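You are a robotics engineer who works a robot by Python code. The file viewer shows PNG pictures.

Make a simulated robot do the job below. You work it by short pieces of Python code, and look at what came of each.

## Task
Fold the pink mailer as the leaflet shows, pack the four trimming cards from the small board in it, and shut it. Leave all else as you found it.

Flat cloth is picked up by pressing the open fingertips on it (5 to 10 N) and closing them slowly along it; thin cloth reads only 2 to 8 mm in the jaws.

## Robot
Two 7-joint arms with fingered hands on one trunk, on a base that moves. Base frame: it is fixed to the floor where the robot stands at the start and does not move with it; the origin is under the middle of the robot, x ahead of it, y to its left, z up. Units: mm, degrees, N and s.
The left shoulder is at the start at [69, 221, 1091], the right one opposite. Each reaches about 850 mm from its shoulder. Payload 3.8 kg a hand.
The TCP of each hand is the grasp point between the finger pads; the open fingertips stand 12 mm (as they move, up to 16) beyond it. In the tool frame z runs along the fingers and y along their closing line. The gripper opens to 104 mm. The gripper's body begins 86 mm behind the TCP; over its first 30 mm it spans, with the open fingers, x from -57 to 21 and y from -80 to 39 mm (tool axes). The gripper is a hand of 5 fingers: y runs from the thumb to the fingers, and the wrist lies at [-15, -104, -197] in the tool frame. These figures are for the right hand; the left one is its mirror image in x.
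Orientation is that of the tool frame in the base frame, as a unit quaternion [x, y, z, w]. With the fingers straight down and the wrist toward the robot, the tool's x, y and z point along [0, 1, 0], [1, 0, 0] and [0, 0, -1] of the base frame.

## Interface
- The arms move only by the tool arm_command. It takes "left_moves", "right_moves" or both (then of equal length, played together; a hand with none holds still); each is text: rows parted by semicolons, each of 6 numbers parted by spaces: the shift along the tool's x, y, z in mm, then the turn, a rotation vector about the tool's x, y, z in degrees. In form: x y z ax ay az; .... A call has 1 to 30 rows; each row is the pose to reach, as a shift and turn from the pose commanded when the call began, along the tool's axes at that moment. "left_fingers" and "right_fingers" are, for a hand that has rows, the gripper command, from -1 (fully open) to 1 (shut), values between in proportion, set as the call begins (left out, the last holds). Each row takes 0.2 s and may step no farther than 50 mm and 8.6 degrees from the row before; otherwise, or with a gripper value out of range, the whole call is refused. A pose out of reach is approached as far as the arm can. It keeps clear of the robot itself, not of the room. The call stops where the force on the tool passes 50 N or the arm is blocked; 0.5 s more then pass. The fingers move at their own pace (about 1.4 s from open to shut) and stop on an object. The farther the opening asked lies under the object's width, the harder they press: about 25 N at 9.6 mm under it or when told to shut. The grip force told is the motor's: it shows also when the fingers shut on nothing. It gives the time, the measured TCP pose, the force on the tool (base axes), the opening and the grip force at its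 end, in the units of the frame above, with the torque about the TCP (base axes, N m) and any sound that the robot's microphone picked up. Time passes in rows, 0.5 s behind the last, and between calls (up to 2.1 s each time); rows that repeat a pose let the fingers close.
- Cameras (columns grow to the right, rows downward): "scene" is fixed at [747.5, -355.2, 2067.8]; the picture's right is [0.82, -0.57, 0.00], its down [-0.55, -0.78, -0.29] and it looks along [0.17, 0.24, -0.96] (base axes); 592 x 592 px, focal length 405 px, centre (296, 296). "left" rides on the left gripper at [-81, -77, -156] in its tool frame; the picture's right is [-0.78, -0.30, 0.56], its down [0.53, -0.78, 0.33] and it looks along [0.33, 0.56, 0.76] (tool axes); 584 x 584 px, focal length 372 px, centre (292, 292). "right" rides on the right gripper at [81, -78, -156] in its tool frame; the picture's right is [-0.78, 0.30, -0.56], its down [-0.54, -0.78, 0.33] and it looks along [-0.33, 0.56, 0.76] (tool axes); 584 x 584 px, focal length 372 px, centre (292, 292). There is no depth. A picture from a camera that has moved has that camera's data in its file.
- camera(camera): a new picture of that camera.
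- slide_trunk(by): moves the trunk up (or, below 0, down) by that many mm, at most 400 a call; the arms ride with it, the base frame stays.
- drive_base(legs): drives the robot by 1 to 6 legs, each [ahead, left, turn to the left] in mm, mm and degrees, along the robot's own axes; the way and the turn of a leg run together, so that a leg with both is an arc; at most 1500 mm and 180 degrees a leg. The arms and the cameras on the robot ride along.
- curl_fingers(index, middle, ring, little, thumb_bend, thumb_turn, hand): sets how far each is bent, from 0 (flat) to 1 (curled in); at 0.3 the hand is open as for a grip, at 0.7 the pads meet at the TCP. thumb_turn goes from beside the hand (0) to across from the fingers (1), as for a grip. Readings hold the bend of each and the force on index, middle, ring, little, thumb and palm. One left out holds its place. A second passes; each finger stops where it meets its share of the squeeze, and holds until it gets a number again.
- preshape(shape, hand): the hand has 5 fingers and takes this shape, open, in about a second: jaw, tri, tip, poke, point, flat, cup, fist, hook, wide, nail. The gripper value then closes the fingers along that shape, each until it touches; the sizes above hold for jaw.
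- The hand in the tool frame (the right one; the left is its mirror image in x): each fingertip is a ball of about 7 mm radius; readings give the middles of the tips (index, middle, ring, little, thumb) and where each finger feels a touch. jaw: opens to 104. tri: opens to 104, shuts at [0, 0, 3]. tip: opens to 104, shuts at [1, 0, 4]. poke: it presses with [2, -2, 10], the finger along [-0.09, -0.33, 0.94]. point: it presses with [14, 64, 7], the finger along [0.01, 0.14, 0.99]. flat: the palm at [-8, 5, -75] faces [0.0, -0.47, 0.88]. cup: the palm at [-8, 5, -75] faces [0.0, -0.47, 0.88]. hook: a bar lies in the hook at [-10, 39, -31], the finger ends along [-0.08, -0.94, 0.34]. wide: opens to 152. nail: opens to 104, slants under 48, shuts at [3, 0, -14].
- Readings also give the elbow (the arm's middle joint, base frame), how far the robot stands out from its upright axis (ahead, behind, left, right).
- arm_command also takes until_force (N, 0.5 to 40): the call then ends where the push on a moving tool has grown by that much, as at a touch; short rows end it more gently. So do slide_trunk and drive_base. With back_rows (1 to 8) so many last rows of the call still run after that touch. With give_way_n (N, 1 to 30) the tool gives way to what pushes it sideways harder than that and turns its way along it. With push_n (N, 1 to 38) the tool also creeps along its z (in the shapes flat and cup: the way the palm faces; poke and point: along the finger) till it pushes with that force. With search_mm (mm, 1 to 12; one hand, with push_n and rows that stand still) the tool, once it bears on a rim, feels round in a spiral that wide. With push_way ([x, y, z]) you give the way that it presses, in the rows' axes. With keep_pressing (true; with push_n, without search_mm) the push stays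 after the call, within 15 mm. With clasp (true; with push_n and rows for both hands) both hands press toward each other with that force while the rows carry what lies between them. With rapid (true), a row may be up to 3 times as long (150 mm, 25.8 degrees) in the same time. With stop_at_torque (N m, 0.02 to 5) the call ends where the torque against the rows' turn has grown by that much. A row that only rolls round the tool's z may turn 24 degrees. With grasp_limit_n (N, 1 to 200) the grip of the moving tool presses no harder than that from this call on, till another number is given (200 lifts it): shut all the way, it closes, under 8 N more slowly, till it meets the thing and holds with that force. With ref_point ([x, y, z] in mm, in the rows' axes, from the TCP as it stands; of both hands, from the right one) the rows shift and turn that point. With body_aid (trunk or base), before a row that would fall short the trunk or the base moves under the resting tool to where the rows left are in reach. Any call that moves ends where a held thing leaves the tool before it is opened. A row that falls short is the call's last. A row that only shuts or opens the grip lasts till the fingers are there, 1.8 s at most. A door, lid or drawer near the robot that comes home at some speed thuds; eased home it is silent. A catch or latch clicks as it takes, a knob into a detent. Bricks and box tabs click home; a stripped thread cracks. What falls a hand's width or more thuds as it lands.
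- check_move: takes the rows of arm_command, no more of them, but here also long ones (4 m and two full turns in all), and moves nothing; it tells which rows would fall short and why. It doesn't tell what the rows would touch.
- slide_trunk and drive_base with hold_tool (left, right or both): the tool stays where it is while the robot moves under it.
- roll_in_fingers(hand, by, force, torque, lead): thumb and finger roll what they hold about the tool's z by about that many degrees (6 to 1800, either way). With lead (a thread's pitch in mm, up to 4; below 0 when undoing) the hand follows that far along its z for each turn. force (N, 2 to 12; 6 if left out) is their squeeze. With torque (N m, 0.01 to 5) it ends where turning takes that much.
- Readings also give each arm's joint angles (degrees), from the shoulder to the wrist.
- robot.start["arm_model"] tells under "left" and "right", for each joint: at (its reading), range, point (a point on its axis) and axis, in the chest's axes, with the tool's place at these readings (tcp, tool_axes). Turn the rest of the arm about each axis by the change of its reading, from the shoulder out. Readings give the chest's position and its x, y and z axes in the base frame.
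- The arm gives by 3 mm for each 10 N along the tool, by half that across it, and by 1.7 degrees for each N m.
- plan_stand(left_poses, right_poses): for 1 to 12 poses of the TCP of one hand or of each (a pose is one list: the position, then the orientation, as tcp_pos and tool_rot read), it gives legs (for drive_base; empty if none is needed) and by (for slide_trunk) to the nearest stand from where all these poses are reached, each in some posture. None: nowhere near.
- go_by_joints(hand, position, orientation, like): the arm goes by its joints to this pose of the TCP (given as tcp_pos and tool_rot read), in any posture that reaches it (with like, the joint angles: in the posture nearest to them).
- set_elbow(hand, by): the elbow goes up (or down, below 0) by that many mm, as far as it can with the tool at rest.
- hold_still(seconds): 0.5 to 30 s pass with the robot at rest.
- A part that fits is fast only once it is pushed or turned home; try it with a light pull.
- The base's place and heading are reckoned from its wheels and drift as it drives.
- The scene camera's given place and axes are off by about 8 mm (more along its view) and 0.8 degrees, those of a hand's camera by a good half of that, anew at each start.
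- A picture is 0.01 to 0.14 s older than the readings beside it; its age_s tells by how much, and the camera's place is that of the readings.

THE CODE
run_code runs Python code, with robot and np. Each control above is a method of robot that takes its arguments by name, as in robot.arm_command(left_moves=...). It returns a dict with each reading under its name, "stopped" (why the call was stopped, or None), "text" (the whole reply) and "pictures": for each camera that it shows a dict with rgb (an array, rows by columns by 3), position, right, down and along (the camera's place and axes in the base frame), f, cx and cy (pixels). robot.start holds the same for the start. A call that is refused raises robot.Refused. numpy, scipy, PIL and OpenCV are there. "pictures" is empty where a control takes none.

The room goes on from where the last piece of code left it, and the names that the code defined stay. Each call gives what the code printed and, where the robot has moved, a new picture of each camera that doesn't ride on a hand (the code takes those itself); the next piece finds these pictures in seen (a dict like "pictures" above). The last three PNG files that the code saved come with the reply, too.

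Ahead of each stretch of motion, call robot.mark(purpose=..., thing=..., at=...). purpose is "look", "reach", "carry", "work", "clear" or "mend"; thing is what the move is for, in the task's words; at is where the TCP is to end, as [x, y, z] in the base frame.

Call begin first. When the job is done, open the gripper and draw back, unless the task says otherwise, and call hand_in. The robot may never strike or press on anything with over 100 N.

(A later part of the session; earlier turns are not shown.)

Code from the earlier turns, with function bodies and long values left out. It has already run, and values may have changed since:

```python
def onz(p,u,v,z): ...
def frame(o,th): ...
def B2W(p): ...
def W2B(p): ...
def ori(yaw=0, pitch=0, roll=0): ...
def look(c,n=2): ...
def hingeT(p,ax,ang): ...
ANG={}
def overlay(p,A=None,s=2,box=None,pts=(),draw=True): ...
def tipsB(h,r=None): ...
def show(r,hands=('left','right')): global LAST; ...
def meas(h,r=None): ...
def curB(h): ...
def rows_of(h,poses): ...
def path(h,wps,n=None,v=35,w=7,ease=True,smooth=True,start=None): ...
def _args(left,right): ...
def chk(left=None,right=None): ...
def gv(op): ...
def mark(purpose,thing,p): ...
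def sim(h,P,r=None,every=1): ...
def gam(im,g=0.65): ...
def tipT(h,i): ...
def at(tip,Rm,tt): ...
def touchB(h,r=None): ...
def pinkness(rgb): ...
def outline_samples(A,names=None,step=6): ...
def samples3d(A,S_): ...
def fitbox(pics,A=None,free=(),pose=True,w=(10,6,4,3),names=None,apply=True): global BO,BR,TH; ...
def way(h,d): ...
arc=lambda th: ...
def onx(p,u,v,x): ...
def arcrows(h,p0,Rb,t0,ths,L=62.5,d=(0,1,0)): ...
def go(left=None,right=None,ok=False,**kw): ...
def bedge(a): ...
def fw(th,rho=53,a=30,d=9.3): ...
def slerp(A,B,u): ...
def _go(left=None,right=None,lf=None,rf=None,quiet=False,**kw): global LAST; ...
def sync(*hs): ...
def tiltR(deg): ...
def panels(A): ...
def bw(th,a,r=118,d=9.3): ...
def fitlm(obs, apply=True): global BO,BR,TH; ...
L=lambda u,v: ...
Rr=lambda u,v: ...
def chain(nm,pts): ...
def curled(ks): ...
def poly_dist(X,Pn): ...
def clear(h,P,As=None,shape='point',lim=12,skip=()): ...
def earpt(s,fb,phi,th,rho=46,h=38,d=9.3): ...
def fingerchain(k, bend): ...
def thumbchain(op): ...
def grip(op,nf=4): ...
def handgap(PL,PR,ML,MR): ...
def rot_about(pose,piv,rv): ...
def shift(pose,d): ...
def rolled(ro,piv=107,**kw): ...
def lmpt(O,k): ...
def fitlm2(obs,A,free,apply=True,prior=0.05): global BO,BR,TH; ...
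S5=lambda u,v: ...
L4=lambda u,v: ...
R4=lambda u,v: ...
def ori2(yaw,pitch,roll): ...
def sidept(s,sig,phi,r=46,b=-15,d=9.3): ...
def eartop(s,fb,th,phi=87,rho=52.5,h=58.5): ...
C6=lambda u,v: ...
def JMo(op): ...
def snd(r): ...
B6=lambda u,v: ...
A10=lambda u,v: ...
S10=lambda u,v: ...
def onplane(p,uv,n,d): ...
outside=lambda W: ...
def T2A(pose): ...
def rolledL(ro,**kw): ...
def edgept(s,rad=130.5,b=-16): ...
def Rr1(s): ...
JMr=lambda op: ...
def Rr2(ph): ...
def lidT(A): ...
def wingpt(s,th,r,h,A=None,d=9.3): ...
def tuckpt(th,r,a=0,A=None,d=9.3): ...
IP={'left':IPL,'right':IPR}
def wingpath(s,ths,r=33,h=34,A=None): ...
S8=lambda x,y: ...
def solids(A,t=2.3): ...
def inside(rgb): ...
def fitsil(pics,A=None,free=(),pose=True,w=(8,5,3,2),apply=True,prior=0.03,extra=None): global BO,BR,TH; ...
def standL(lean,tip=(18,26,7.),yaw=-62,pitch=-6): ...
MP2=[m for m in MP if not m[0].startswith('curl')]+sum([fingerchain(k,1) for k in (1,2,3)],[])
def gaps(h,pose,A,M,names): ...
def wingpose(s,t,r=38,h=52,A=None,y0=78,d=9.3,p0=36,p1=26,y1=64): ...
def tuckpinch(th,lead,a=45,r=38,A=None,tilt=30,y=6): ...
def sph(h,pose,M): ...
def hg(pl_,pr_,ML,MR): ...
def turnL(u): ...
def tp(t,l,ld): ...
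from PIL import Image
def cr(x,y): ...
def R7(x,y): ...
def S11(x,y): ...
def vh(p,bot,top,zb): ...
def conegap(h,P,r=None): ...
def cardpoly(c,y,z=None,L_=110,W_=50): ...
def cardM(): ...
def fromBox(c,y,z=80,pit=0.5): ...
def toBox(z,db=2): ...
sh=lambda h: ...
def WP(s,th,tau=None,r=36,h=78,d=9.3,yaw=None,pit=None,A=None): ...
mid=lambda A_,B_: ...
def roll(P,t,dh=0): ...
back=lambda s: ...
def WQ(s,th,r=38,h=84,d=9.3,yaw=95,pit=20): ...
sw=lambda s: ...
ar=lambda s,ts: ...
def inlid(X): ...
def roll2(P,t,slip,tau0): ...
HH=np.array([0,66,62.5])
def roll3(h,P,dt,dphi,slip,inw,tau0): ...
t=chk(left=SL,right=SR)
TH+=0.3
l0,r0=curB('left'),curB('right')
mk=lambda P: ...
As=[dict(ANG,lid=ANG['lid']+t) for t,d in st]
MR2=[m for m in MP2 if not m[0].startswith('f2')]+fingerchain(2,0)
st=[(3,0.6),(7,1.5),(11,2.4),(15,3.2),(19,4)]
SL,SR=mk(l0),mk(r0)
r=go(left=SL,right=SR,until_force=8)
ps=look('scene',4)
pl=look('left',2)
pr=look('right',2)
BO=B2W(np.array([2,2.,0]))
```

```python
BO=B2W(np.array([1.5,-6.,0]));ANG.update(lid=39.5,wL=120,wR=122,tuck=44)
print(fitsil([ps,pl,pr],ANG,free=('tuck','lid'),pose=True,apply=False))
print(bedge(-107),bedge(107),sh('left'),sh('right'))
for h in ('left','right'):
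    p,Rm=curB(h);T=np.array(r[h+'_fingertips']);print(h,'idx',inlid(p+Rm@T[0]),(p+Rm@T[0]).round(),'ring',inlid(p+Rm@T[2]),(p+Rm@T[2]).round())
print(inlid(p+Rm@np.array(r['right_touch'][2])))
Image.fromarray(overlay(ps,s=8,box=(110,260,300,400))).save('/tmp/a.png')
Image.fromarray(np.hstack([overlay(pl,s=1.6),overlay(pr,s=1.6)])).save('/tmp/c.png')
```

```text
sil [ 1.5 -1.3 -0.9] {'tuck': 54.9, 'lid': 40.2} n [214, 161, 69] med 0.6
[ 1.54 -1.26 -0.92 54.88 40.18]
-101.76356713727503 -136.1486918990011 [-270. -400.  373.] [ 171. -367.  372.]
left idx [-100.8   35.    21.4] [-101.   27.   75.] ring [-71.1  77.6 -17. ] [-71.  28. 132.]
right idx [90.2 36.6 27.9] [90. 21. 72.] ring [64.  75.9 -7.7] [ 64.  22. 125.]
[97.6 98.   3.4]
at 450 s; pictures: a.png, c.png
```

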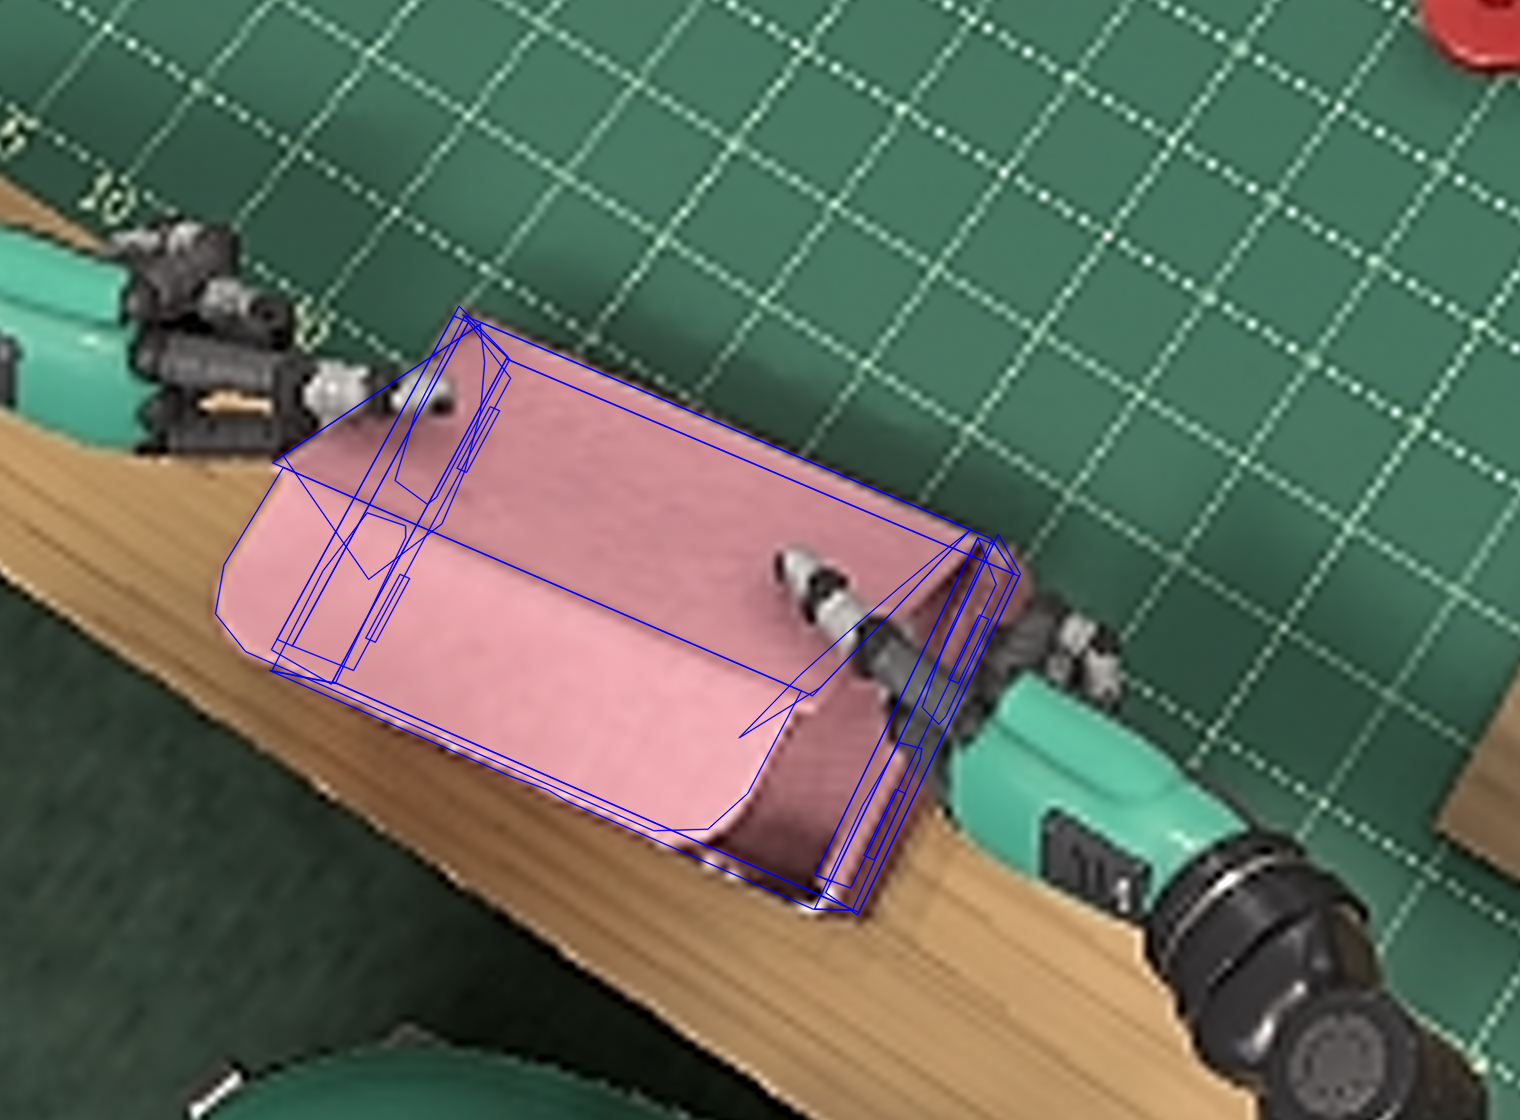

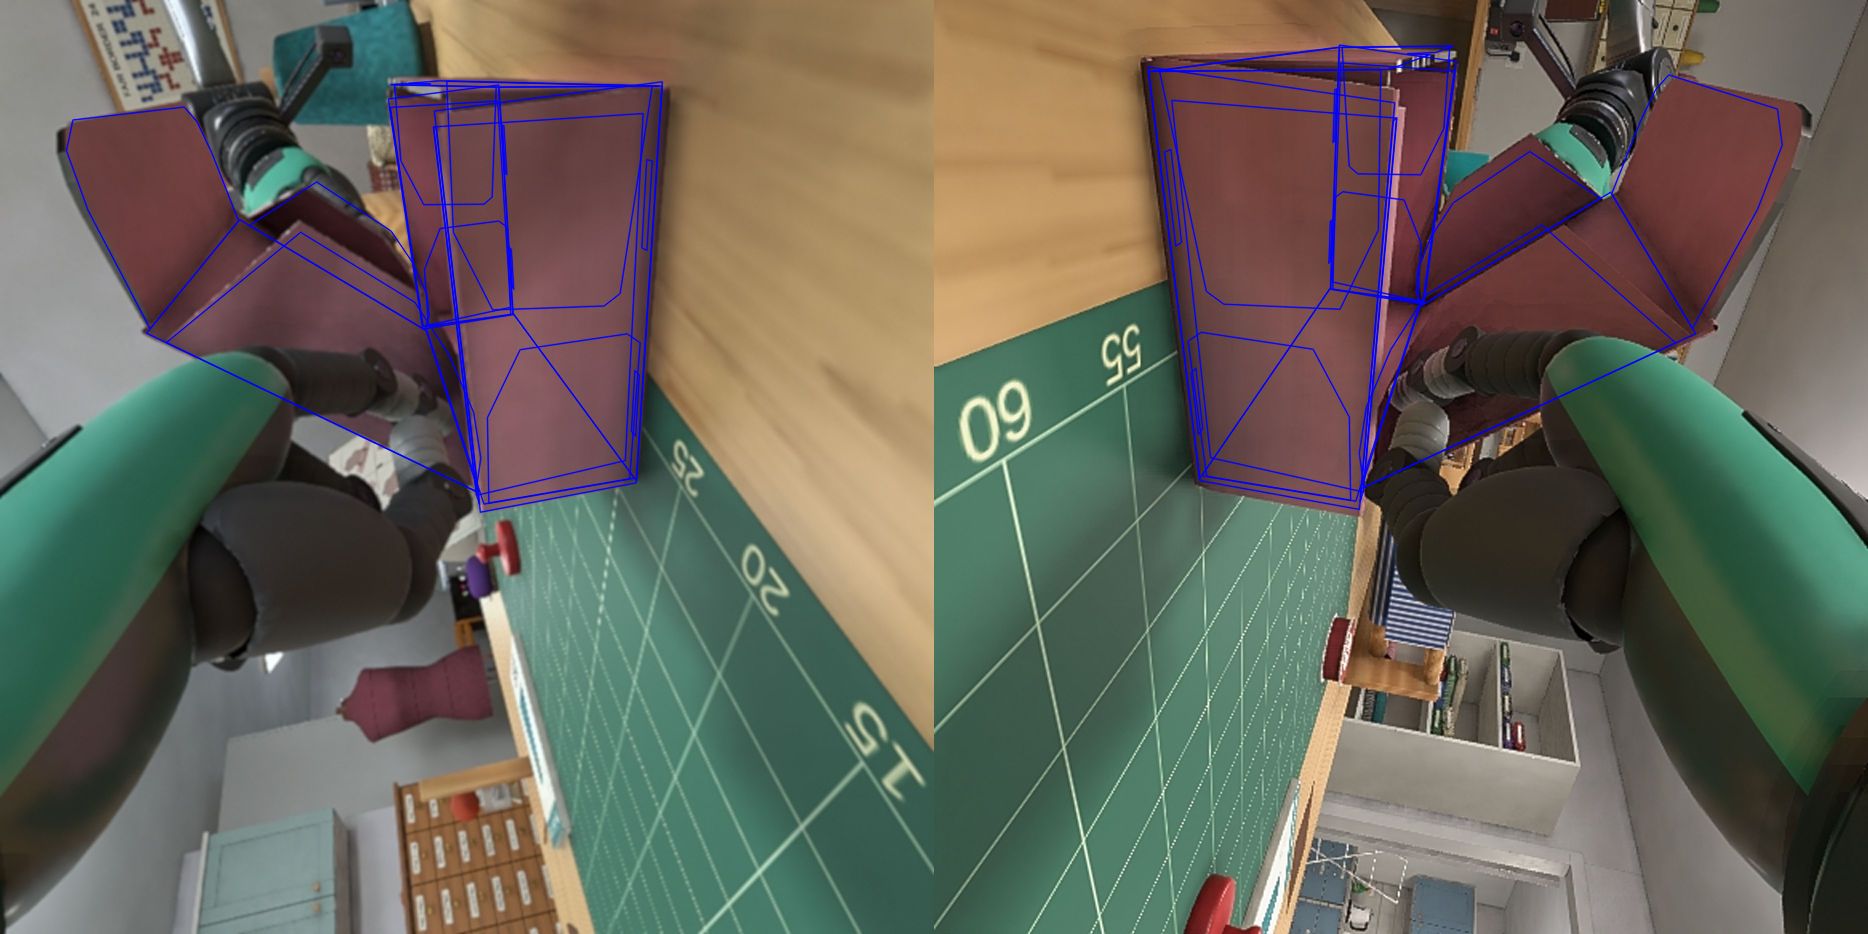

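```python
BO=B2W(np.array([1.,0,0]));TH-=0.3;BO,BR=frame(BO,TH);ANG.update(lid=39,wL=89,wR=89,tuck=45)
def Atau(tau,th=None): 
    A=dict(ANG,lid=tau+90-ANG['back'])
    if th is not None:A['tuck']=th
    return A
def TP(tau,th,r,yaw,pit,a=15,d=9.8): return at(tuckpt(th,r,a,Atau(tau),d),ori(yaw,pit,0),IP['left'])
def lidpt(tau,h,a=15,d=9.8): return (lidT(Atau(tau))@np.array([a,129.5+h,-d,1]))[:3]
def LP(tau,h,yaw=95,pit=6,a=18,d=9.8): return at(lidpt(tau,h,a,d),ori(yaw,pit,0),IP['right'])
l0,r0=curB('left'),curB('right')
ML2=MR2
w1=shift(l0,(-9,-2,5));w2=shift(l0,(-26,-4,16))
pre=TP(40,45,46,-70,24,d=22)
wpl=[at((-142,-8,130),rot_about(l0,(0,0,0),(-28,0,0))[1],IP['left']),at((-118,-48,185),ori(-85,20,6),IP['left']),at((-45,-62,196),ori(-76,22,0),IP['left']),pre]
PL=[w1,w2]+path('left',wpl,v=38,w=7,start=w2)
r1=shift(r0,(6,-2,2.5));r2=shift(r0,(12,-3.2,4))
PR=[r1]+[r2]*(len(PL)-1)
print(len(PL));sim('left',PL,every=2);clear('left',PL,Atau(40),ML2,lim=14);handgap(PL,PR,ML2,MR2)
# fold and close
seq=[(40,45,46,-70,24),(40,56,45,-68,27),(40,67,44,-65,30),(40,78,43,-62,33),(44,86,42,-58,36),(49,93,41,-53,39),(54,99,40,-48,41),(58,104,39,-43,42),(62,105,38.5,-39,42),(66,105,38,-36,42),(70,104,37.5,-35,42)]
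SL=[TP(*s) for s in seq];SR=[LP(s[0],100-0.2*(s[0]-40)) for s in seq]
sim('left',PL+SL,every=1);clear('left',SL,[Atau(s[0],s[1]) for s in seq],MP2,lim=12);chk(left=PL+SL)
handgap(SL,SR,MP2,MR2)
```

```text
16
1 [-165.   53.   86.] 0.0 [  16.   48.  -29.  112.   97.  -43. -117.] elbow [-480. -346.  177.] d 396
3 [-188.   48.  100.] 0.0 [  17.   51.  -26.  113.  100.  -47. -113.] elbow [-493. -346.  191.] d 394
5 [-196.   38.  107.] 0.0 [  22.   53.  -28.  111.  102.  -54. -102.] elbow [-499. -333.  204.] d 399
7 [-199.   22.  120.] 0.0 [ 28.  53. -29. 110. 105. -62. -90.] elbow [-502. -318.  215.] d 404
9 [-195.   -5.  142.] 0.0 [ 29.  57. -29. 115. 106. -62. -73.] elbow [-513. -322.  230.] d 383
11 [-180.  -37.  164.] 0.0 [ 30.  60. -29. 121. 107. -61. -55.] elbow [-522. -326.  245.] d 357
13 [-126.  -58.  172.] 0.0 [ 32.  57. -34. 129.  97. -55. -36.] elbow [-513. -315.  234.] d 324
15 [-70. -66. 168.] 0.0 [ 33.  50. -41. 133.  79. -52. -18.] elbow [-488. -296.  209.] d 306
16 [-44. -67. 162.] 0.0 [ 33.  45. -44. 133.  69. -52. -11.] elbow [-472. -289.  193.] d 302
1 [-165.   53.   86.] low camT 70 ['lid:f2 1', 'wL:idxT 1', 'sL:idxT 10', 'tL:idxT 10', 'iL:idxT 10']
2 [-182.   51.   97.] low camT 81 ['lid:f2T 7', 'wL:f2T 7']
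3 [-188.   48.  100.] low th 89 ['lid:f2T 14', 'wL:f2T 14']
4 [-192.   44.  103.] low th 95 []
5 [-196.   38.  107.] low th 102 []
6 [-198.   31.  113.] low th 111 []
7 [-199.   22.  120.] low th 120 []
8 [-198.   11.  129.] low th 132 []
9 [-195.   -5.  142.] low th 147 []
10 [-189.  -22.  155.] low th 163 []
11 [-180.  -37.  164.] low th 174 []
12 [-161.  -48.  169.] low th 180 []
13 [-126.  -58.  172.] low th 184 []
14 [-96. -63. 172.] low th 184 []
15 [-70. -66. 168.] low th 181 []
16 [-44. -67. 162.] low th 174 ['tuck:th 9']
hands: ['f2T-f2T 138', 'f2T-f2T 161', 'f2T-f2T 168', 'f2T-f2T 173', 'f2T-f2T 177', 'f2T-f2T 181', 'f2T-f2T 184', 'f2T-f2T 186', 'f2T-f2T 188', 'f2T-f2T 189', 'f2T-f2T 188', 'f2T-f2T 176', 'f2T-f2T 152', 'idxT-f2T 132', 'idxT-f2T 112', 'idxT-f2T 94']
1 [-165.   53.   86.] 0.0 [  16.   48.  -29.  112.   97.  -43. -117.] elbow [-480. -346.  177.] d 396
2 [-182.   51.   97.] 0.0 [  15.   50.  -26.  113.  100.  -44. -118.] elbow [-489. -352.  185.] d 392
3 [-188.   48.  100.] 0.0 [  17.   51.  -26.  113.  100.  -47. -113.] elbow [-493. -346.  191.] d 394
4 [-192.   44.  103.] 0.0 [  19.   52.  -27.  112.  101.  -51. -108.] elbow [-496. -340.  198.] d 397
5 [-196.   38.  107.] 0.0 [  22.   53.  -28.  111.  102.  -54. -102.] elbow [-499. -333.  204.] d 399
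6 [-198.   31.  113.] 0.0 [ 25.  53. -28. 111. 104. -58. -96.] elbow [-501. -326.  210.] d 401
7 [-199.   22.  120.] 0.0 [ 28.  53. -29. 110. 105. -62. -90.] elbow [-502. -318.  215.] d 404
8 [-198.   11.  129.] 0.0 [ 28.  55. -30. 112. 106. -62. -82.] elbow [-507. -319.  222.] d 397
9 [-195.   -5.  142.] 0.0 [ 29.  57. -29. 115. 106. -62. -73.] elbow [-513. -322.  230.] d 383
10 [-189.  -22.  155.] 0.0 [ 29.  59. -29. 119. 107. -62. -64.] elbow [-519. -325.  239.] d 369
11 [-180.  -37.  164.] 0.0 [ 30.  60. -29. 121. 107. -61. -55.] elbow [-522. -326.  245.] d 357
12 [-161.  -48.  169.] 0.0 [ 30.  60. -31. 125. 104. -58. -46.] elbow [-522. -326.  244.] d 341
13 [-126.  -58.  172.] 0.0 [ 32.  57. -34. 129.  97. -55. -36.] elbow [-513. -315.  234.] d 324
14 [-96. -63. 172.] 0.0 [ 33.  53. -38. 131.  88. -54. -26.] elbow [-501. -304.  222.] d 314
15 [-70. -66. 168.] 0.0 [ 33.  50. -41. 133.  79. -52. -18.] elbow [-488. -296.  209.] d 306
16 [-44. -67. 162.] 0.0 [ 33.  45. -44. 133.  69. -52. -11.] elbow [-472. -289.  193.] d 302
17 [-44. -68. 150.] 0.0 [ 31.  46. -44. 133.  68. -50. -13.] elbow [-472. -294.  190.] d 304
18 [-42. -71. 138.] 0.0 [ 26.  47. -44. 134.  65. -44. -13.] elbow [-476. -312.  185.] d 300
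19 [-41. -72. 127.] 0.0 [ 21.  48. -44. 134.  60. -39. -12.] elbow [-477. -331.  178.] d 297
20 [-38. -72. 116.] 0.0 [ 16.  47. -43. 134.  54. -34. -11.] elbow [-474. -349.  170.] d 296
21 [-36. -77.  99.] 0.0 [  7.  45. -41. 135.  45. -29.  -9.] elbow [-466. -379.  156.] d 295
22 [-33. -83.  82.] 0.0 [ -4.  41. -39. 134.  35. -24.  -9.] elbow [-446. -418.  139.] d 297
23 [-30. -87.  66.] 0.0 [-13.  35. -36. 133.  27. -21. -10.] elbow [-419. -455.  126.] d 302
24 [-28. -90.  55.] 0.0 [-20.  28. -34. 132.  20. -19. -11.] elbow [-387. -490.  119.] d 307
25 [-26. -94.  46.] 0.0 [-25.  23. -33. 132.  14. -17. -13.] elbow [-359. -517.  118.] d 310
26 [-24. -97.  37.] 0.0 [-29.  19. -33. 130.  10. -15. -14.] elbow [-337. -535.  120.] d 315
27 [-24. -99.  28.] 0.0 [-31.  18. -33. 129.   9. -14. -14.] elbow [-331. -541.  122.] d 322
1 [-44. -68. 150.] low th 162 ['tuck:th 2']
2 [-42. -71. 138.] low th 150 ['tuck:f1 3']
3 [-41. -72. 127.] low th 138 ['tuck:f2 -0']
4 [-38. -72. 116.] low th 126 ['lid:f3 11', 'tuck:f2 -2']
5 [-36. -77.  99.] low th 107 ['tuck:f3 -4']
6 [-33. -83.  82.] low th 87 ['tuck:f3 -3']
7 [-30. -87.  66.] low th 70 ['tuck:f3 0']
8 [-28. -90.  55.] low th 58 ['tuck:idxT 3']
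9 [-26. -94.  46.] low th 49 ['tuck:idxT 2']
10 [-24. -97.  37.] low th 40 ['front:f2 9', 'tuck:idxT 2']
11 [-24. -99.  28.] low th 32 ['front:idxT 6', 'tuck:idxT 2']
check: every row is in reach
left fingertips at the last pose, as now bent (base frame): [[610.0, -37.0, 949.0], [524.0, -8.0, 948.0], [625.0, 11.0, 989.0], [517.0, 19.0, 953.0], [570.0, -39.0, 951.0]]
hands: ['idxT-idx 57', 'idxT-idx 57', 'idxT-idx 57', 'idxT-idx 54', 'idxT-idxT 52', 'idxT-idxT 49', 'idxT-idxT 47', 'idxT-idxT 45', 'idxT-idxT 44', 'idxT-idxT 44', 'idxT-idxT 45']
at 450 s; pictures: scene
```

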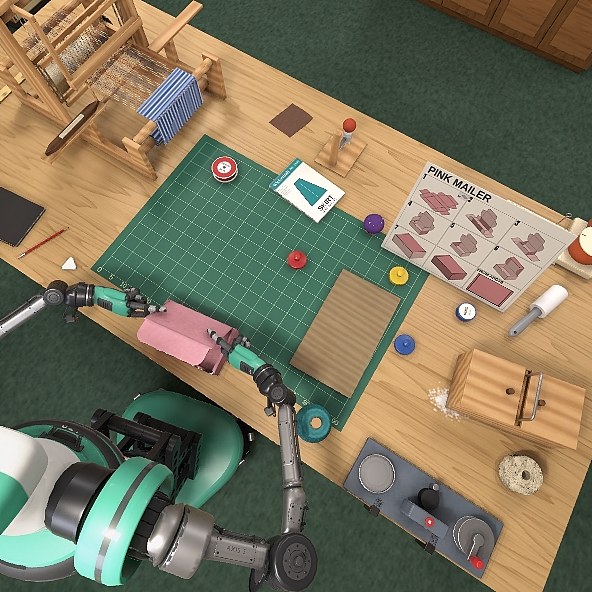

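```python
def TP(tau,th,r,yaw,pit,rol,a=15,d=9.8): return at(tuckpt(th,r,a,Atau(tau),d),ori(yaw,pit,rol),IP['left'])
NOIDX=[m for m in MP2 if not(m[0].startswith('idx') and m[1][2]>-14)]
NOIDX2=[m for m in MR2 if not(m[0].startswith('idx') and m[1][2]>-14)]
SH=sh('left').astype(float)
base=[(40,45,46),(40,56,45),(40,67,44),(40,78,43),(44,86,42),(49,93,41),(54,99,40),(58,104,39),(62,105,38.5),(66,105,38),(70,104,37.5)]
for name,(y0,y1),(p0_,p1_),(q0,q1) in [('A',(-62,-45),(12,25),(12,20)),('B',(-60,-50),(10,20),(15,30)),('C',(-65,-55),(10,15),(18,35)),('D',(-55,-40),(12,28),(5,10))]:
    out=[]
    for i,(t,th,r_) in enumerate(base):
        u=i/(len(base)-1);P=TP(t,th,r_,y0+(y1-y0)*u,p0_+(p1_-p0_)*u,q0+(q1-q0)*min(1,u*1.6))
        g=gaps('left',P,Atau(t,th),NOIDX2,('tuck','lid','front','sL','wL'));k=min(g,key=lambda n:g[n][0])
        out.append((g[k][0],g[k][1],int(np.linalg.norm(P[0]+P[1]@np.array([15,-104,-197.])-SH))))
    print(name,out)
```

```text
A [(18, 'th', 259), (20, 'idx', 252), (21, 'idx', 248), (21, 'idx', 247), (20, 'idx', 246), (17, 'f2T', 248), (15, 'f2T', 253), (14, 'f2', 260), (13, 'f2', 266), (13, 'f2', 273), (13, 'f2', 281)]
B [(19, 'idx', 253), (20, 'idx', 247), (21, 'idx', 244), (21, 'idx', 244), (20, 'idx', 244), (19, 'idx', 247), (17, 'f2T', 254), (16, 'f2T', 261), (15, 'idx', 267), (15, 'idx', 273), (14, 'idx', 280)]
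C [(18, 'th', 256), (20, 'idx', 249), (21, 'idx', 246), (21, 'idx', 245), (20, 'idx', 245), (20, 'idx', 248), (17, 'f2T', 254), (16, 'f2T', 261), (16, 'idx', 266), (15, 'idx', 271), (14, 'idx', 277)]
D [(20, 'idx', 258), (20, 'idx', 252), (21, 'idx', 249), (20, 'idx', 248), (17, 'f2T', 247), (13, 'f2T', 249), (11, 'f2', 255), (10, 'f2', 261), (9, 'f2', 268), (8, 'f2', 275), (7, 'f2', 283)]
at 450 s; pictures: none, as the robot has not moved
```

```python
def ev(y0,y1,p0_,p1_,q0,q1,a):
    out=[];Ps=[]
    for i,(t,th,r_) in enumerate(base):
        u=i/(len(base)-1);P=TP(t,th,r_,y0+(y1-y0)*u**1.5,p0_+(p1_-p0_)*u,q0+(q1-q0)*min(1,u*1.4),a);Ps.append(P)
        g=gaps('left',P,Atau(t,th),NOIDX2,('tuck','lid','front','sL','wL'));k=min(g,key=lambda n:g[n][0])
        out.append((g[k][0],g[k][1],int(np.linalg.norm(P[0]+P[1]@np.array([15,-104,-197.])-SH))))
    return out,Ps
for prm in [(-75,-60,12,18,10,32,20),(-80,-62,12,15,10,38,20),(-72,-52,14,24,10,24,25),(-78,-55,14,20,8,30,25),(-72,-50,14,26,8,20,35)]:
    o,Ps=ev(*prm);print(prm,o)
```

```text
(-75, -60, 12, 18, 10, 32, 20) [(9, 'th', 297), (11, 'th', 287), (14, 'th', 279), (18, 'th', 272), (20, 'idx', 265), (19, 'f2T', 261), (16, 'f2T', 261), (16, 'f2T', 263), (16, 'idx', 267), (15, 'idx', 271), (14, 'idx', 277)]
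(-80, -62, 12, 15, 10, 38, 20) [(7, 'th', 313), (9, 'th', 299), (12, 'th', 287), (16, 'th', 278), (20, 'th', 267), (20, 'idx', 261), (17, 'f2T', 260), (16, 'f2T', 263), (16, 'f2T', 267), (16, 'idx', 271), (15, 'idx', 277)]
(-72, -52, 14, 24, 10, 24, 25) [(9, 'th', 288), (11, 'th', 281), (14, 'th', 275), (18, 'th', 271), (20, 'idx', 266), (18, 'f2T', 264), (15, 'f3', 265), (14, 'f3', 268), (14, 'f3', 272), (14, 'idx', 277), (13, 'idx', 284)]
(-78, -55, 14, 20, 8, 30, 25) [(6, 'th', 312), (8, 'th', 301), (11, 'th', 291), (15, 'th', 282), (20, 'th', 272), (19, 'f3', 266), (16, 'f2T', 265), (16, 'f2T', 266), (16, 'idx', 270), (15, 'idx', 275), (14, 'idx', 282)]
(-72, -50, 14, 26, 8, 20, 35) [(9, 'th', 297), (11, 'th', 290), (14, 'th', 284), (17, 'th', 280), (19, 'f3', 274), (14, 'f3', 272), (11, 'f3', 272), (10, 'f3', 275), (11, 'f3', 278), (13, 'f3', 284), (13, 'f2', 291)]
at 450 s; pictures: none, as the robot has not moved
```

```python
o,SL=ev(-72,-52,14,24,10,24,25)
SR=[LP(s[0],100-0.2*(s[0]-40),a=38) for s in base]
handgap(SL,SR,MR2,MR2)
pre=TP(40,45,46,-72,14,10,25,d=21)
wpl=[at((-142,-8,130),rot_about(l0,(0,0,0),(-26,0,0))[1],IP['left']),at((-118,-48,187),ori(-87,15,16),IP['left']),at((-45,-62,198),ori(-78,14,11),IP['left']),pre]
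PL=[w1,w2]+path('left',wpl,v=40,w=7.5,start=w2)
PR=[r1]+[r2]*(len(PL)-1)
print(len(PL));clear('left',PL,Atau(40),ML2,lim=12);handgap(PL+SL[:4],[r2]*(len(PL)+4),ML2,MR2);sim('left',PL+SL,every=3);chk(left=PL+SL)
# right: off the wing, up onto the lid
v1=shift(r2,(10,2,6));v2=shift(r2,(24,6,16))
preR=LP(40,100,a=38,d=20)
wpr=[at((140,14,125),rot_about(r0,(0,0,0),(-28,0,0))[1],IP['right']),at((110,24,162),ori(98,10,-12),IP['right']),at((65,22,165),ori(96,7,-3),IP['right']),preR]
QR=[v1,v2]+path('right',wpr,v=36,w=7.5,start=v2);print(len(QR))
clear('right',QR+SR,[Atau(40,78)]*len(QR)+[Atau(s[0],s[1]) for s in base],MR2,lim=12);sim('right',QR+SR,every=3);conegap('right',QR+SR);handgap([SL[3]]*len(QR),QR,MR2,MR2);chk(right=QR+SR[3:])
```

```text
hands: ['f2T-idx 28', 'f2T-idx 26', 'f2T-idx 24', 'f2T-idx 21', 'f2T-idx 20', 'f2T-idx 18', 'f2T-idx 15', 'f2T-idx 14', 'f2T-idx 14', 'f2T-idx 15', 'f2T-idx 16']
14
1 [-165.   53.   86.] low camT 70 ['lid:f2 1', 'wL:idxT 1', 'sL:idxT 10', 'tL:idxT 10', 'iL:idxT 10']
2 [-182.   51.   97.] low camT 81 ['lid:f2T 7', 'wL:f2T 7']
3 [-189.   48.   99.] low th 89 []
4 [-194.   43.  103.] low th 96 []
5 [-197.   36.  109.] low th 105 []
6 [-199.   26.  118.] low th 117 []
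7 [-198.   12.  130.] low th 132 []
8 [-193.  -10.  152.] low th 156 []
9 [-184.  -32.  171.] low th 177 []
10 [-165.  -47.  180.] low th 187 []
11 [-127.  -58.  185.] low idxT 193 []
12 [-94. -63. 185.] low idxT 193 []
13 [-66. -66. 181.] low idxT 189 []
14 [-38. -67. 174.] low idxT 182 []
hands: ['f2T-f2T 144', 'f2T-f2T 161', 'f2T-f2T 169', 'f2T-f2T 175', 'f2T-f2T 179', 'f2T-f2T 183', 'f2T-f2T 185', 'f2T-f2T 188', 'f2T-f2T 189', 'f2T-f2T 178', 'f2T-f2T 152', 'idxT-f2T 129', 'idxT-f2T 107', 'idxT-f2T 88', 'f2T-f2T 83', 'f2T-f2T 78', 'f2T-f2T 73', 'f2T-f2T 69']
1 [-165.   53.   86.] 0.0 [  16.   48.  -29.  112.   97.  -43. -117.] elbow [-480. -346.  177.] d 396
4 [-194.   43.  103.] 0.0 [  20.   52.  -27.  112.  102.  -51. -107.] elbow [-497. -339.  199.] d 398
7 [-198.   12.  130.] 0.0 [ 27.  56. -29. 114. 104. -60. -84.] elbow [-510. -325.  224.] d 388
10 [-165.  -47.  180.] 0.0 [ 31.  62. -29. 132.  93. -57. -42.] elbow [-527. -329.  254.] d 310
13 [-66. -66. 181.] 0.0 [ 40.  44. -44. 137.  63. -65.  -9.] elbow [-468. -264.  206.] d 284
16 [-38. -69. 153.] 0.0 [ 37.  40. -50. 138.  49. -64.  -3.] elbow [-449. -266.  185.] d 282
19 [-37. -74. 121.] 0.0 [ 27.  41. -54. 141.  28. -59.   2.] elbow [-450. -303.  163.] d 266
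22 [-34. -84.  80.] 0.0 [ 13.  38. -58. 140.  -2. -55.   9.] elbow [-434. -357.  134.] d 268
25 [-30. -96.  50.] 0.0 [  1.  34. -59. 137. -23. -52.  17.] elbow [-411. -403.  116.] d 284
check: every row is in reach
left fingertips at the last pose, as now bent (base frame): [[614.0, -44.0, 950.0], [533.0, -16.0, 981.0], [643.0, -17.0, 1002.0], [530.0, 6.0, 997.0], [576.0, -47.0, 961.0]]
12
1 [168.  48.  87.] low camT 68 ['lid:f2 1', 'wR:f2 1']
2 [182.  52.  97.] low camT 78 ['lid:f2T 12', 'wR:f2T 12']
3 [190.  48.  98.] low th 88 []
4 [195.  45. 101.] low th 93 []
5 [197.  42. 105.] low th 101 []
6 [198.  41. 111.] low th 110 []
7 [197.  41. 120.] low th 123 []
8 [188.  44. 139.] low idxT 143 []
9 [173.  47. 153.] low idxT 156 []
10 [149.  45. 157.] low idxT 160 []
11 [121.  42. 158.] low idxT 160 []
12 [ 99.  37. 145.] low idxT 147 []
13 [ 99.  29. 139.] low idxT 141 ['lid:idxT 3', 'wR:th 10']
14 [ 99.  29. 139.] low idxT 141 ['lid:idxT 3', 'wR:th 10']
15 [ 99.  29. 139.] low idxT 141 ['lid:idxT 3', 'wR:th 10']
16 [ 99.  29. 139.] low idxT 141 ['lid:idxT 3', 'wR:th 10']
17 [ 99.  24. 134.] low idxT 136 ['lid:idxT 3', 'wR:th 11']
18 [ 99.  18. 128.] low idxT 130 ['lid:idxT 3', 'wR:th 12']
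19 [ 99.  13. 121.] low idxT 123 ['lid:idxT 3']
20 [ 99.   9. 115.] low idxT 117 ['lid:idxT 3']
21 [ 99.   6. 109.] low idxT 111 ['lid:idxT 3']
22 [ 99.   3. 103.] low idxT 105 ['lid:idxT 4']
23 [99.  1. 97.] low idxT 99 ['lid:idxT 4']
1 [168.  48.  87.] 0.0 [ -24.   71.    5.  115.  136.  -35. -146.] elbow [ 449. -360.  275.] d 386
4 [195.  45. 101.] 0.0 [ -29.   77.   13.  112.  140.  -42. -135.] elbow [ 458. -348.  309.] d 398
7 [197.  41. 120.] 0.0 [   3.   80.  -10.  106.  132.  -56. -106.] elbow [ 455. -314.  315.] d 420
10 [149.  45. 157.] 0.0 [ 38.  63. -29. 103. 109. -79. -68.] elbow [ 417. -241.  269.] d 433
13 [ 99.  29. 139.] 0.0 [ 43.  56. -36. 105. 103. -80. -56.] elbow [ 394. -217.  253.] d 427
16 [ 99.  29. 139.] 0.0 [ 43.  56. -36. 105. 103. -80. -56.] elbow [ 394. -217.  253.] d 427
19 [ 99.  13. 121.] 0.0 [ 38.  59. -35. 108. 103. -77. -57.] elbow [ 403. -231.  252.] d 413
22 [ 99.   3. 103.] 0.0 [ 35.  60. -36. 110. 102. -74. -58.] elbow [ 407. -240.  250.] d 407
23 [99.  1. 97.] 0.0 [ 34.  60. -36. 110. 102. -74. -58.] elbow [ 408. -243.  249.] d 406
cone gap [20, 17, 14, 11, 20, 32, 50, 90, 118, 111, 99, 91, 93, 93, 93, 93, 94, 96, 97, 97, 97, 97, 96]
hands: ['f2T-f2T 71', 'f2T-f2T 77', 'f2T-f2T 81', 'f2T-f2T 84', 'f2T-f2T 86', 'f2T-f2T 87', 'f2T-f2T 88', 'f2T-f2T 83', 'f2T-f2T 79', 'f2T-idx 60', 'f2T-idx 38', 'f2T-idx 26']
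check: every row is in reach
right fingertips at the last pose, as now bent (base frame): [[668.0, -32.0, 987.0], [733.0, -77.0, 1036.0], [691.0, 23.0, 1011.0], [757.0, -65.0, 1045.0], [686.0, -61.0, 1011.0]]
at 450 s; pictures: scene
```

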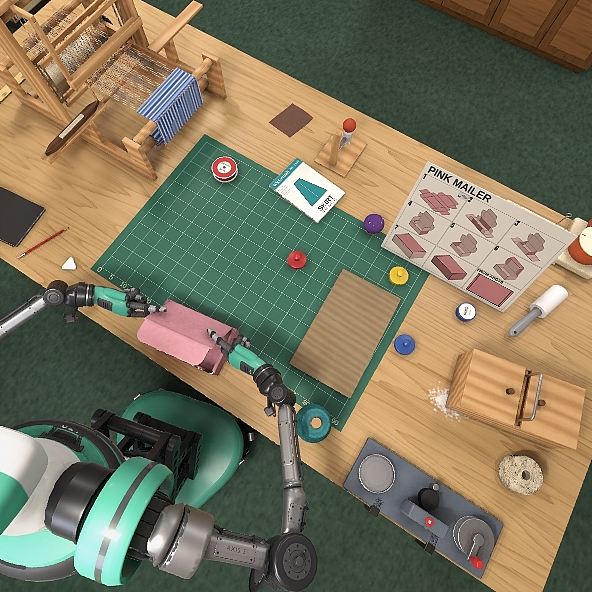

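```python
conegap('right',PR[:2]);t=chk(left=PL,right=PR);assert 'every row' in t
mark('reach','tuck flap of the pink mailer',PL[-1][0])
r=go(left=PL,right=PR)
ps=look('scene',4);pl=look('left',2);pr=look('right',2)
Image.fromarray(overlay(ps,s=8,box=(110,260,300,400))).save('/tmp/a.png')
Image.fromarray(np.hstack([overlay(pl,s=1.6),overlay(pr,s=1.6)])).save('/tmp/c.png')
```

```text
cone gap [28, 24]
check: every row is in reach
left fingertips at the last pose, as now bent (base frame): [[622.0, -39.0, 1067.0], [571.0, 22.0, 1110.0], [672.0, -24.0, 1105.0], [582.0, 44.0, 1123.0], [590.0, -25.0, 1086.0]]
right fingertips at the last pose, as now bent (base frame): [[733.0, -66.0, 960.0], [768.0, -140.0, 1002.0], [720.0, -41.0, 1018.0], [778.0, -139.0, 1029.0], [742.0, -105.0, 968.0]]
t 453.3 stopped: None
  > left joints allow a turn about the tool's z of: [200.0, -80.0]
  > right joints allow a turn about the tool's z of: [130.0, -200.0]
  > right_touch: [-, -, [-25.9, 86.2, -44.0], -, -]
 left: tcp [-36.9 -66.3 173.7] ypr [-72.4  13.9  10.2] F [0.5 0.2 0.1] open 26.5 ff [0.0, 0.2, 0.0, 0.0, 0.0, 0.1] elbow [-449. -246.  198.] q [ 42.  39. -50. 136.  55. -66.  -3.]
 right: tcp [157.5  46.6  81.6] ypr [108.5   7.2 -57.3] F [0.8 1.1 0.6] open 26.3 ff [0.1, 0.1, 0.9, 0.0, 0.1, 0.0] elbow [ 442. -363.  265.] q [ -22.   69.    2.  115.  132.  -35. -143.]
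at 453 s; pictures: scene, a.png, c.png
```

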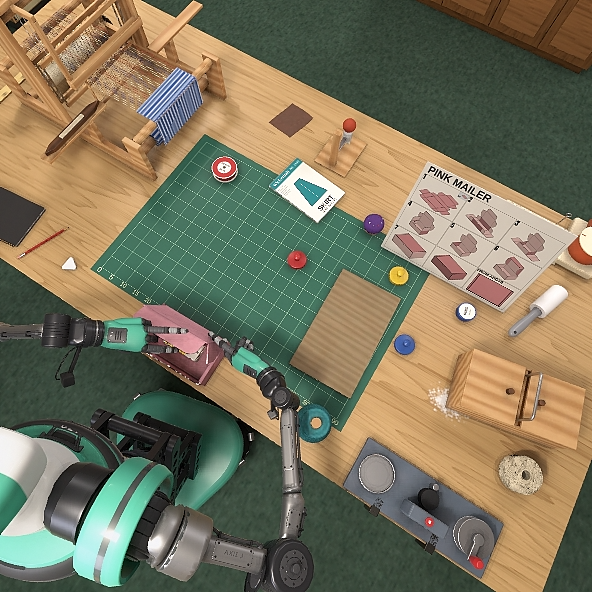

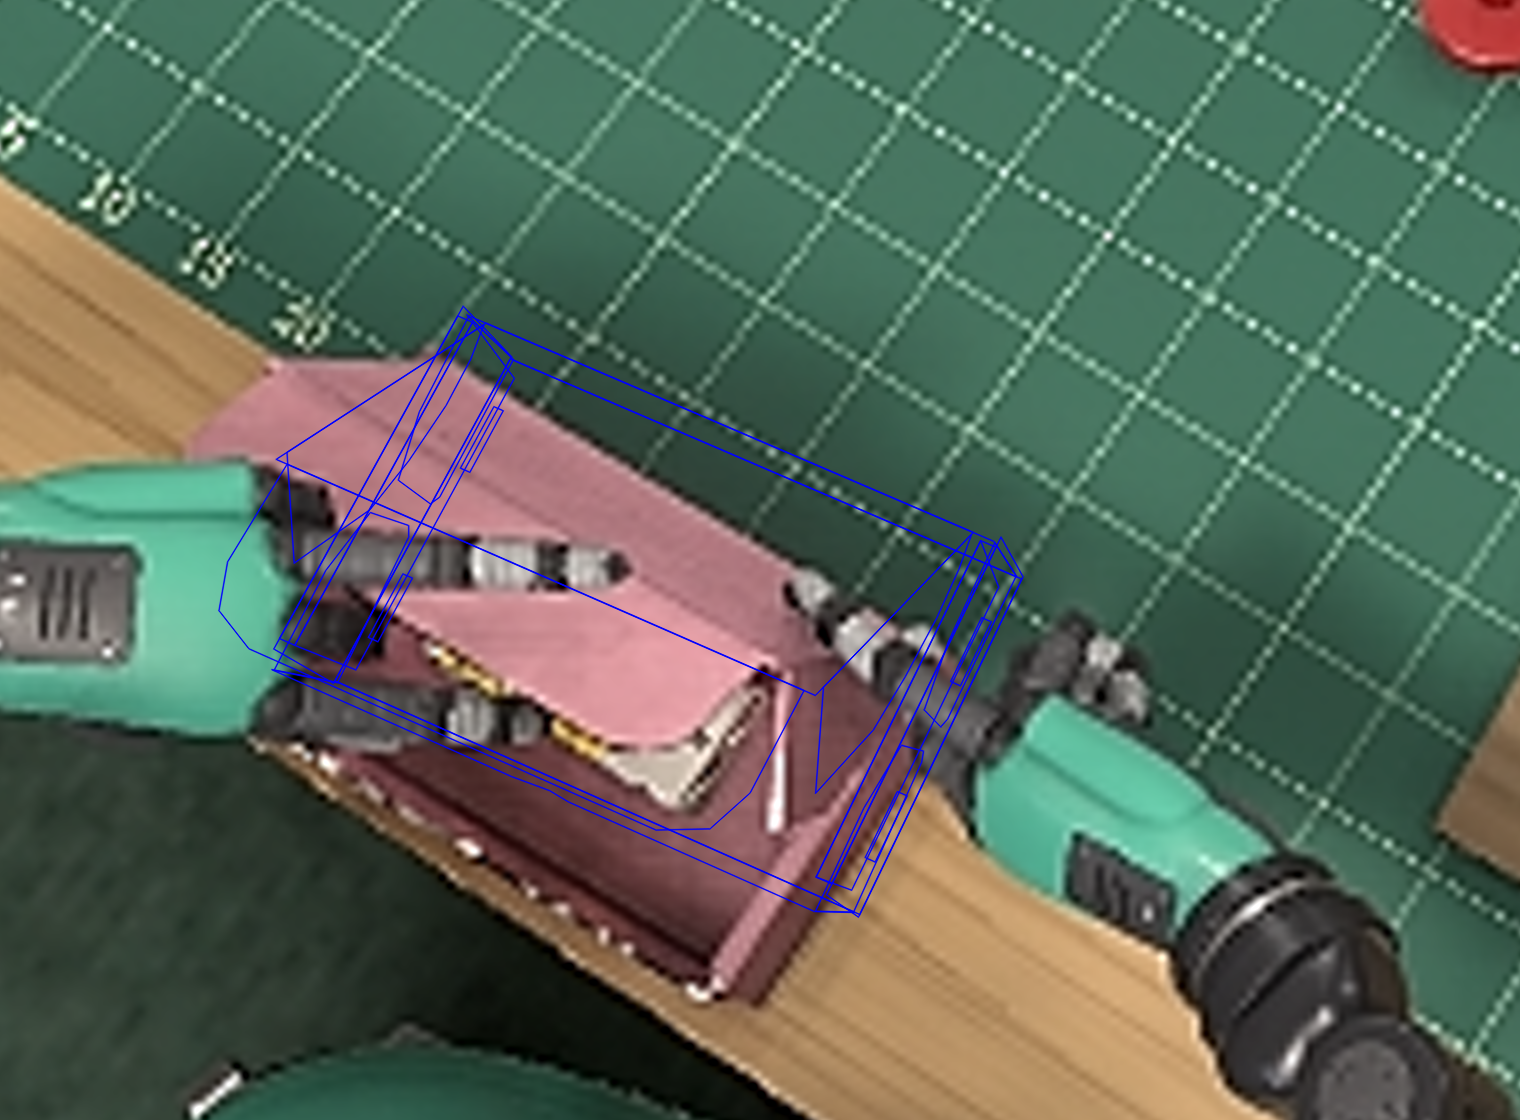

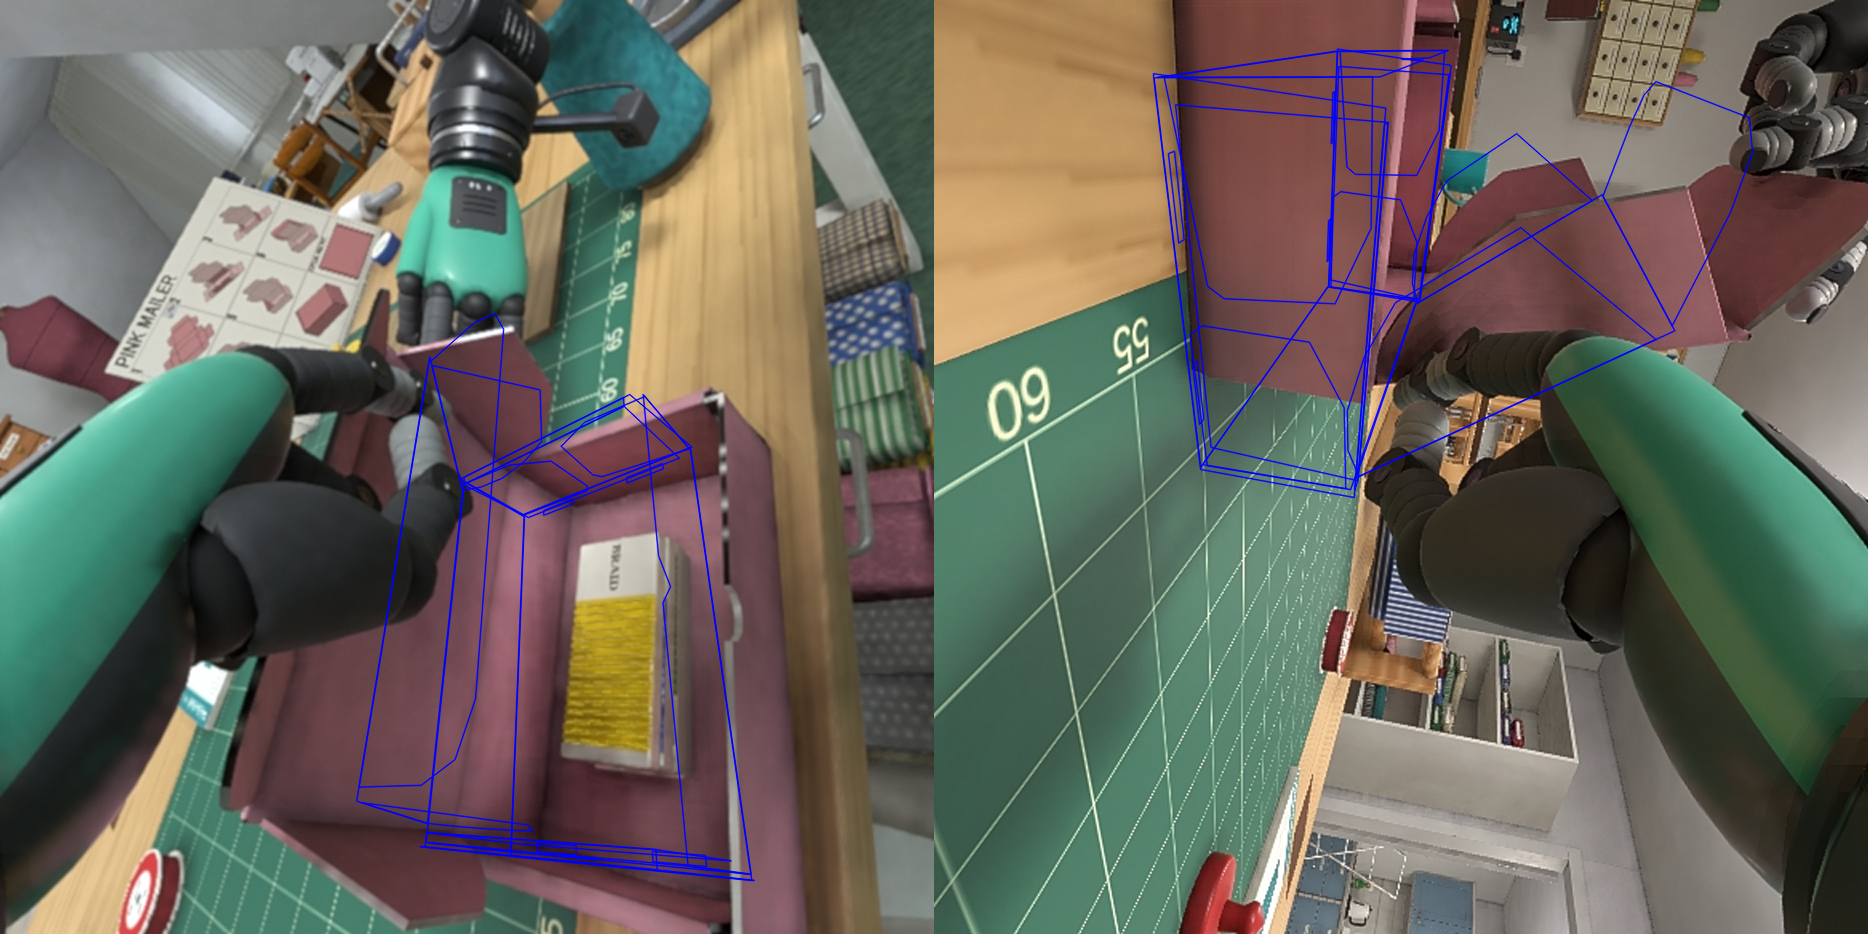

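```python
def cr(x,y): return (110+x/8,260+y/8)
FR=W2B(onz(ps,*cr(703,994),BO[2]+62));F2=W2B(onz(ps,*cr(325,762),BO[2]+62));print(FR,F2)
u=(FR-F2)/np.linalg.norm(FR-F2);yaw=np.degrees(np.arctan2(u[1],u[0]));v=np.array([-u[1],u[0],0]);c=FR-u*104+v*75;c[2]=0;print(yaw,c)
TH=TH+yaw;BO,BR=frame(B2W(c),TH)
ANG.update(back=90,lid=14,wL=68,wR=70,tuck=45)
print(fitsil([ps,pl,pr],ANG,free=('tuck','lid','wL','wR'),pose=True))
print(ANG,BO,TH,bedge(-107),bedge(107))
Image.fromarray(overlay(ps,s=8,box=(110,260,300,400))).save('/tmp/a.png')
Image.fromarray(np.hstack([overlay(pl,s=1.6),overlay(pr,s=1.6)])).save('/tmp/c.png')
```

```text
[  83.46 -114.12   62.  ] [-71.88 -95.55  62.  ]
-6.815846081030489 [-10.91 -27.3    0.  ]
sil [-1.2 -1.7  0.4] {'tuck': 23.0, 'lid': 20.3, 'wL': 68.7, 'wR': 68.4} n [199, 184, 57] med 0.92
[-1.19 -1.74  0.38 23.02 20.32 68.73 68.4 ]
{'front': 83, 'efL': 90, 'efR': 90, 'tilt': 0, 'piv': 0, 'roll': 0, 'back': 90, 'lid': 20.318138001435127, 'wL': 68.72722158729204, 'ebL': 90, 'ebR': 90, 'wR': 68.40213526937096, 'lift': 0, 'sR': 90, 'sL': 90, 'iL': 180, 'iR': 180, 'tuck': 23.02470164808503} [633.14   6.09 882.4 ] 24.891808707180306 -82.78527927851859 -91.7169981008081
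at 453 s; pictures: a.png, c.png
```

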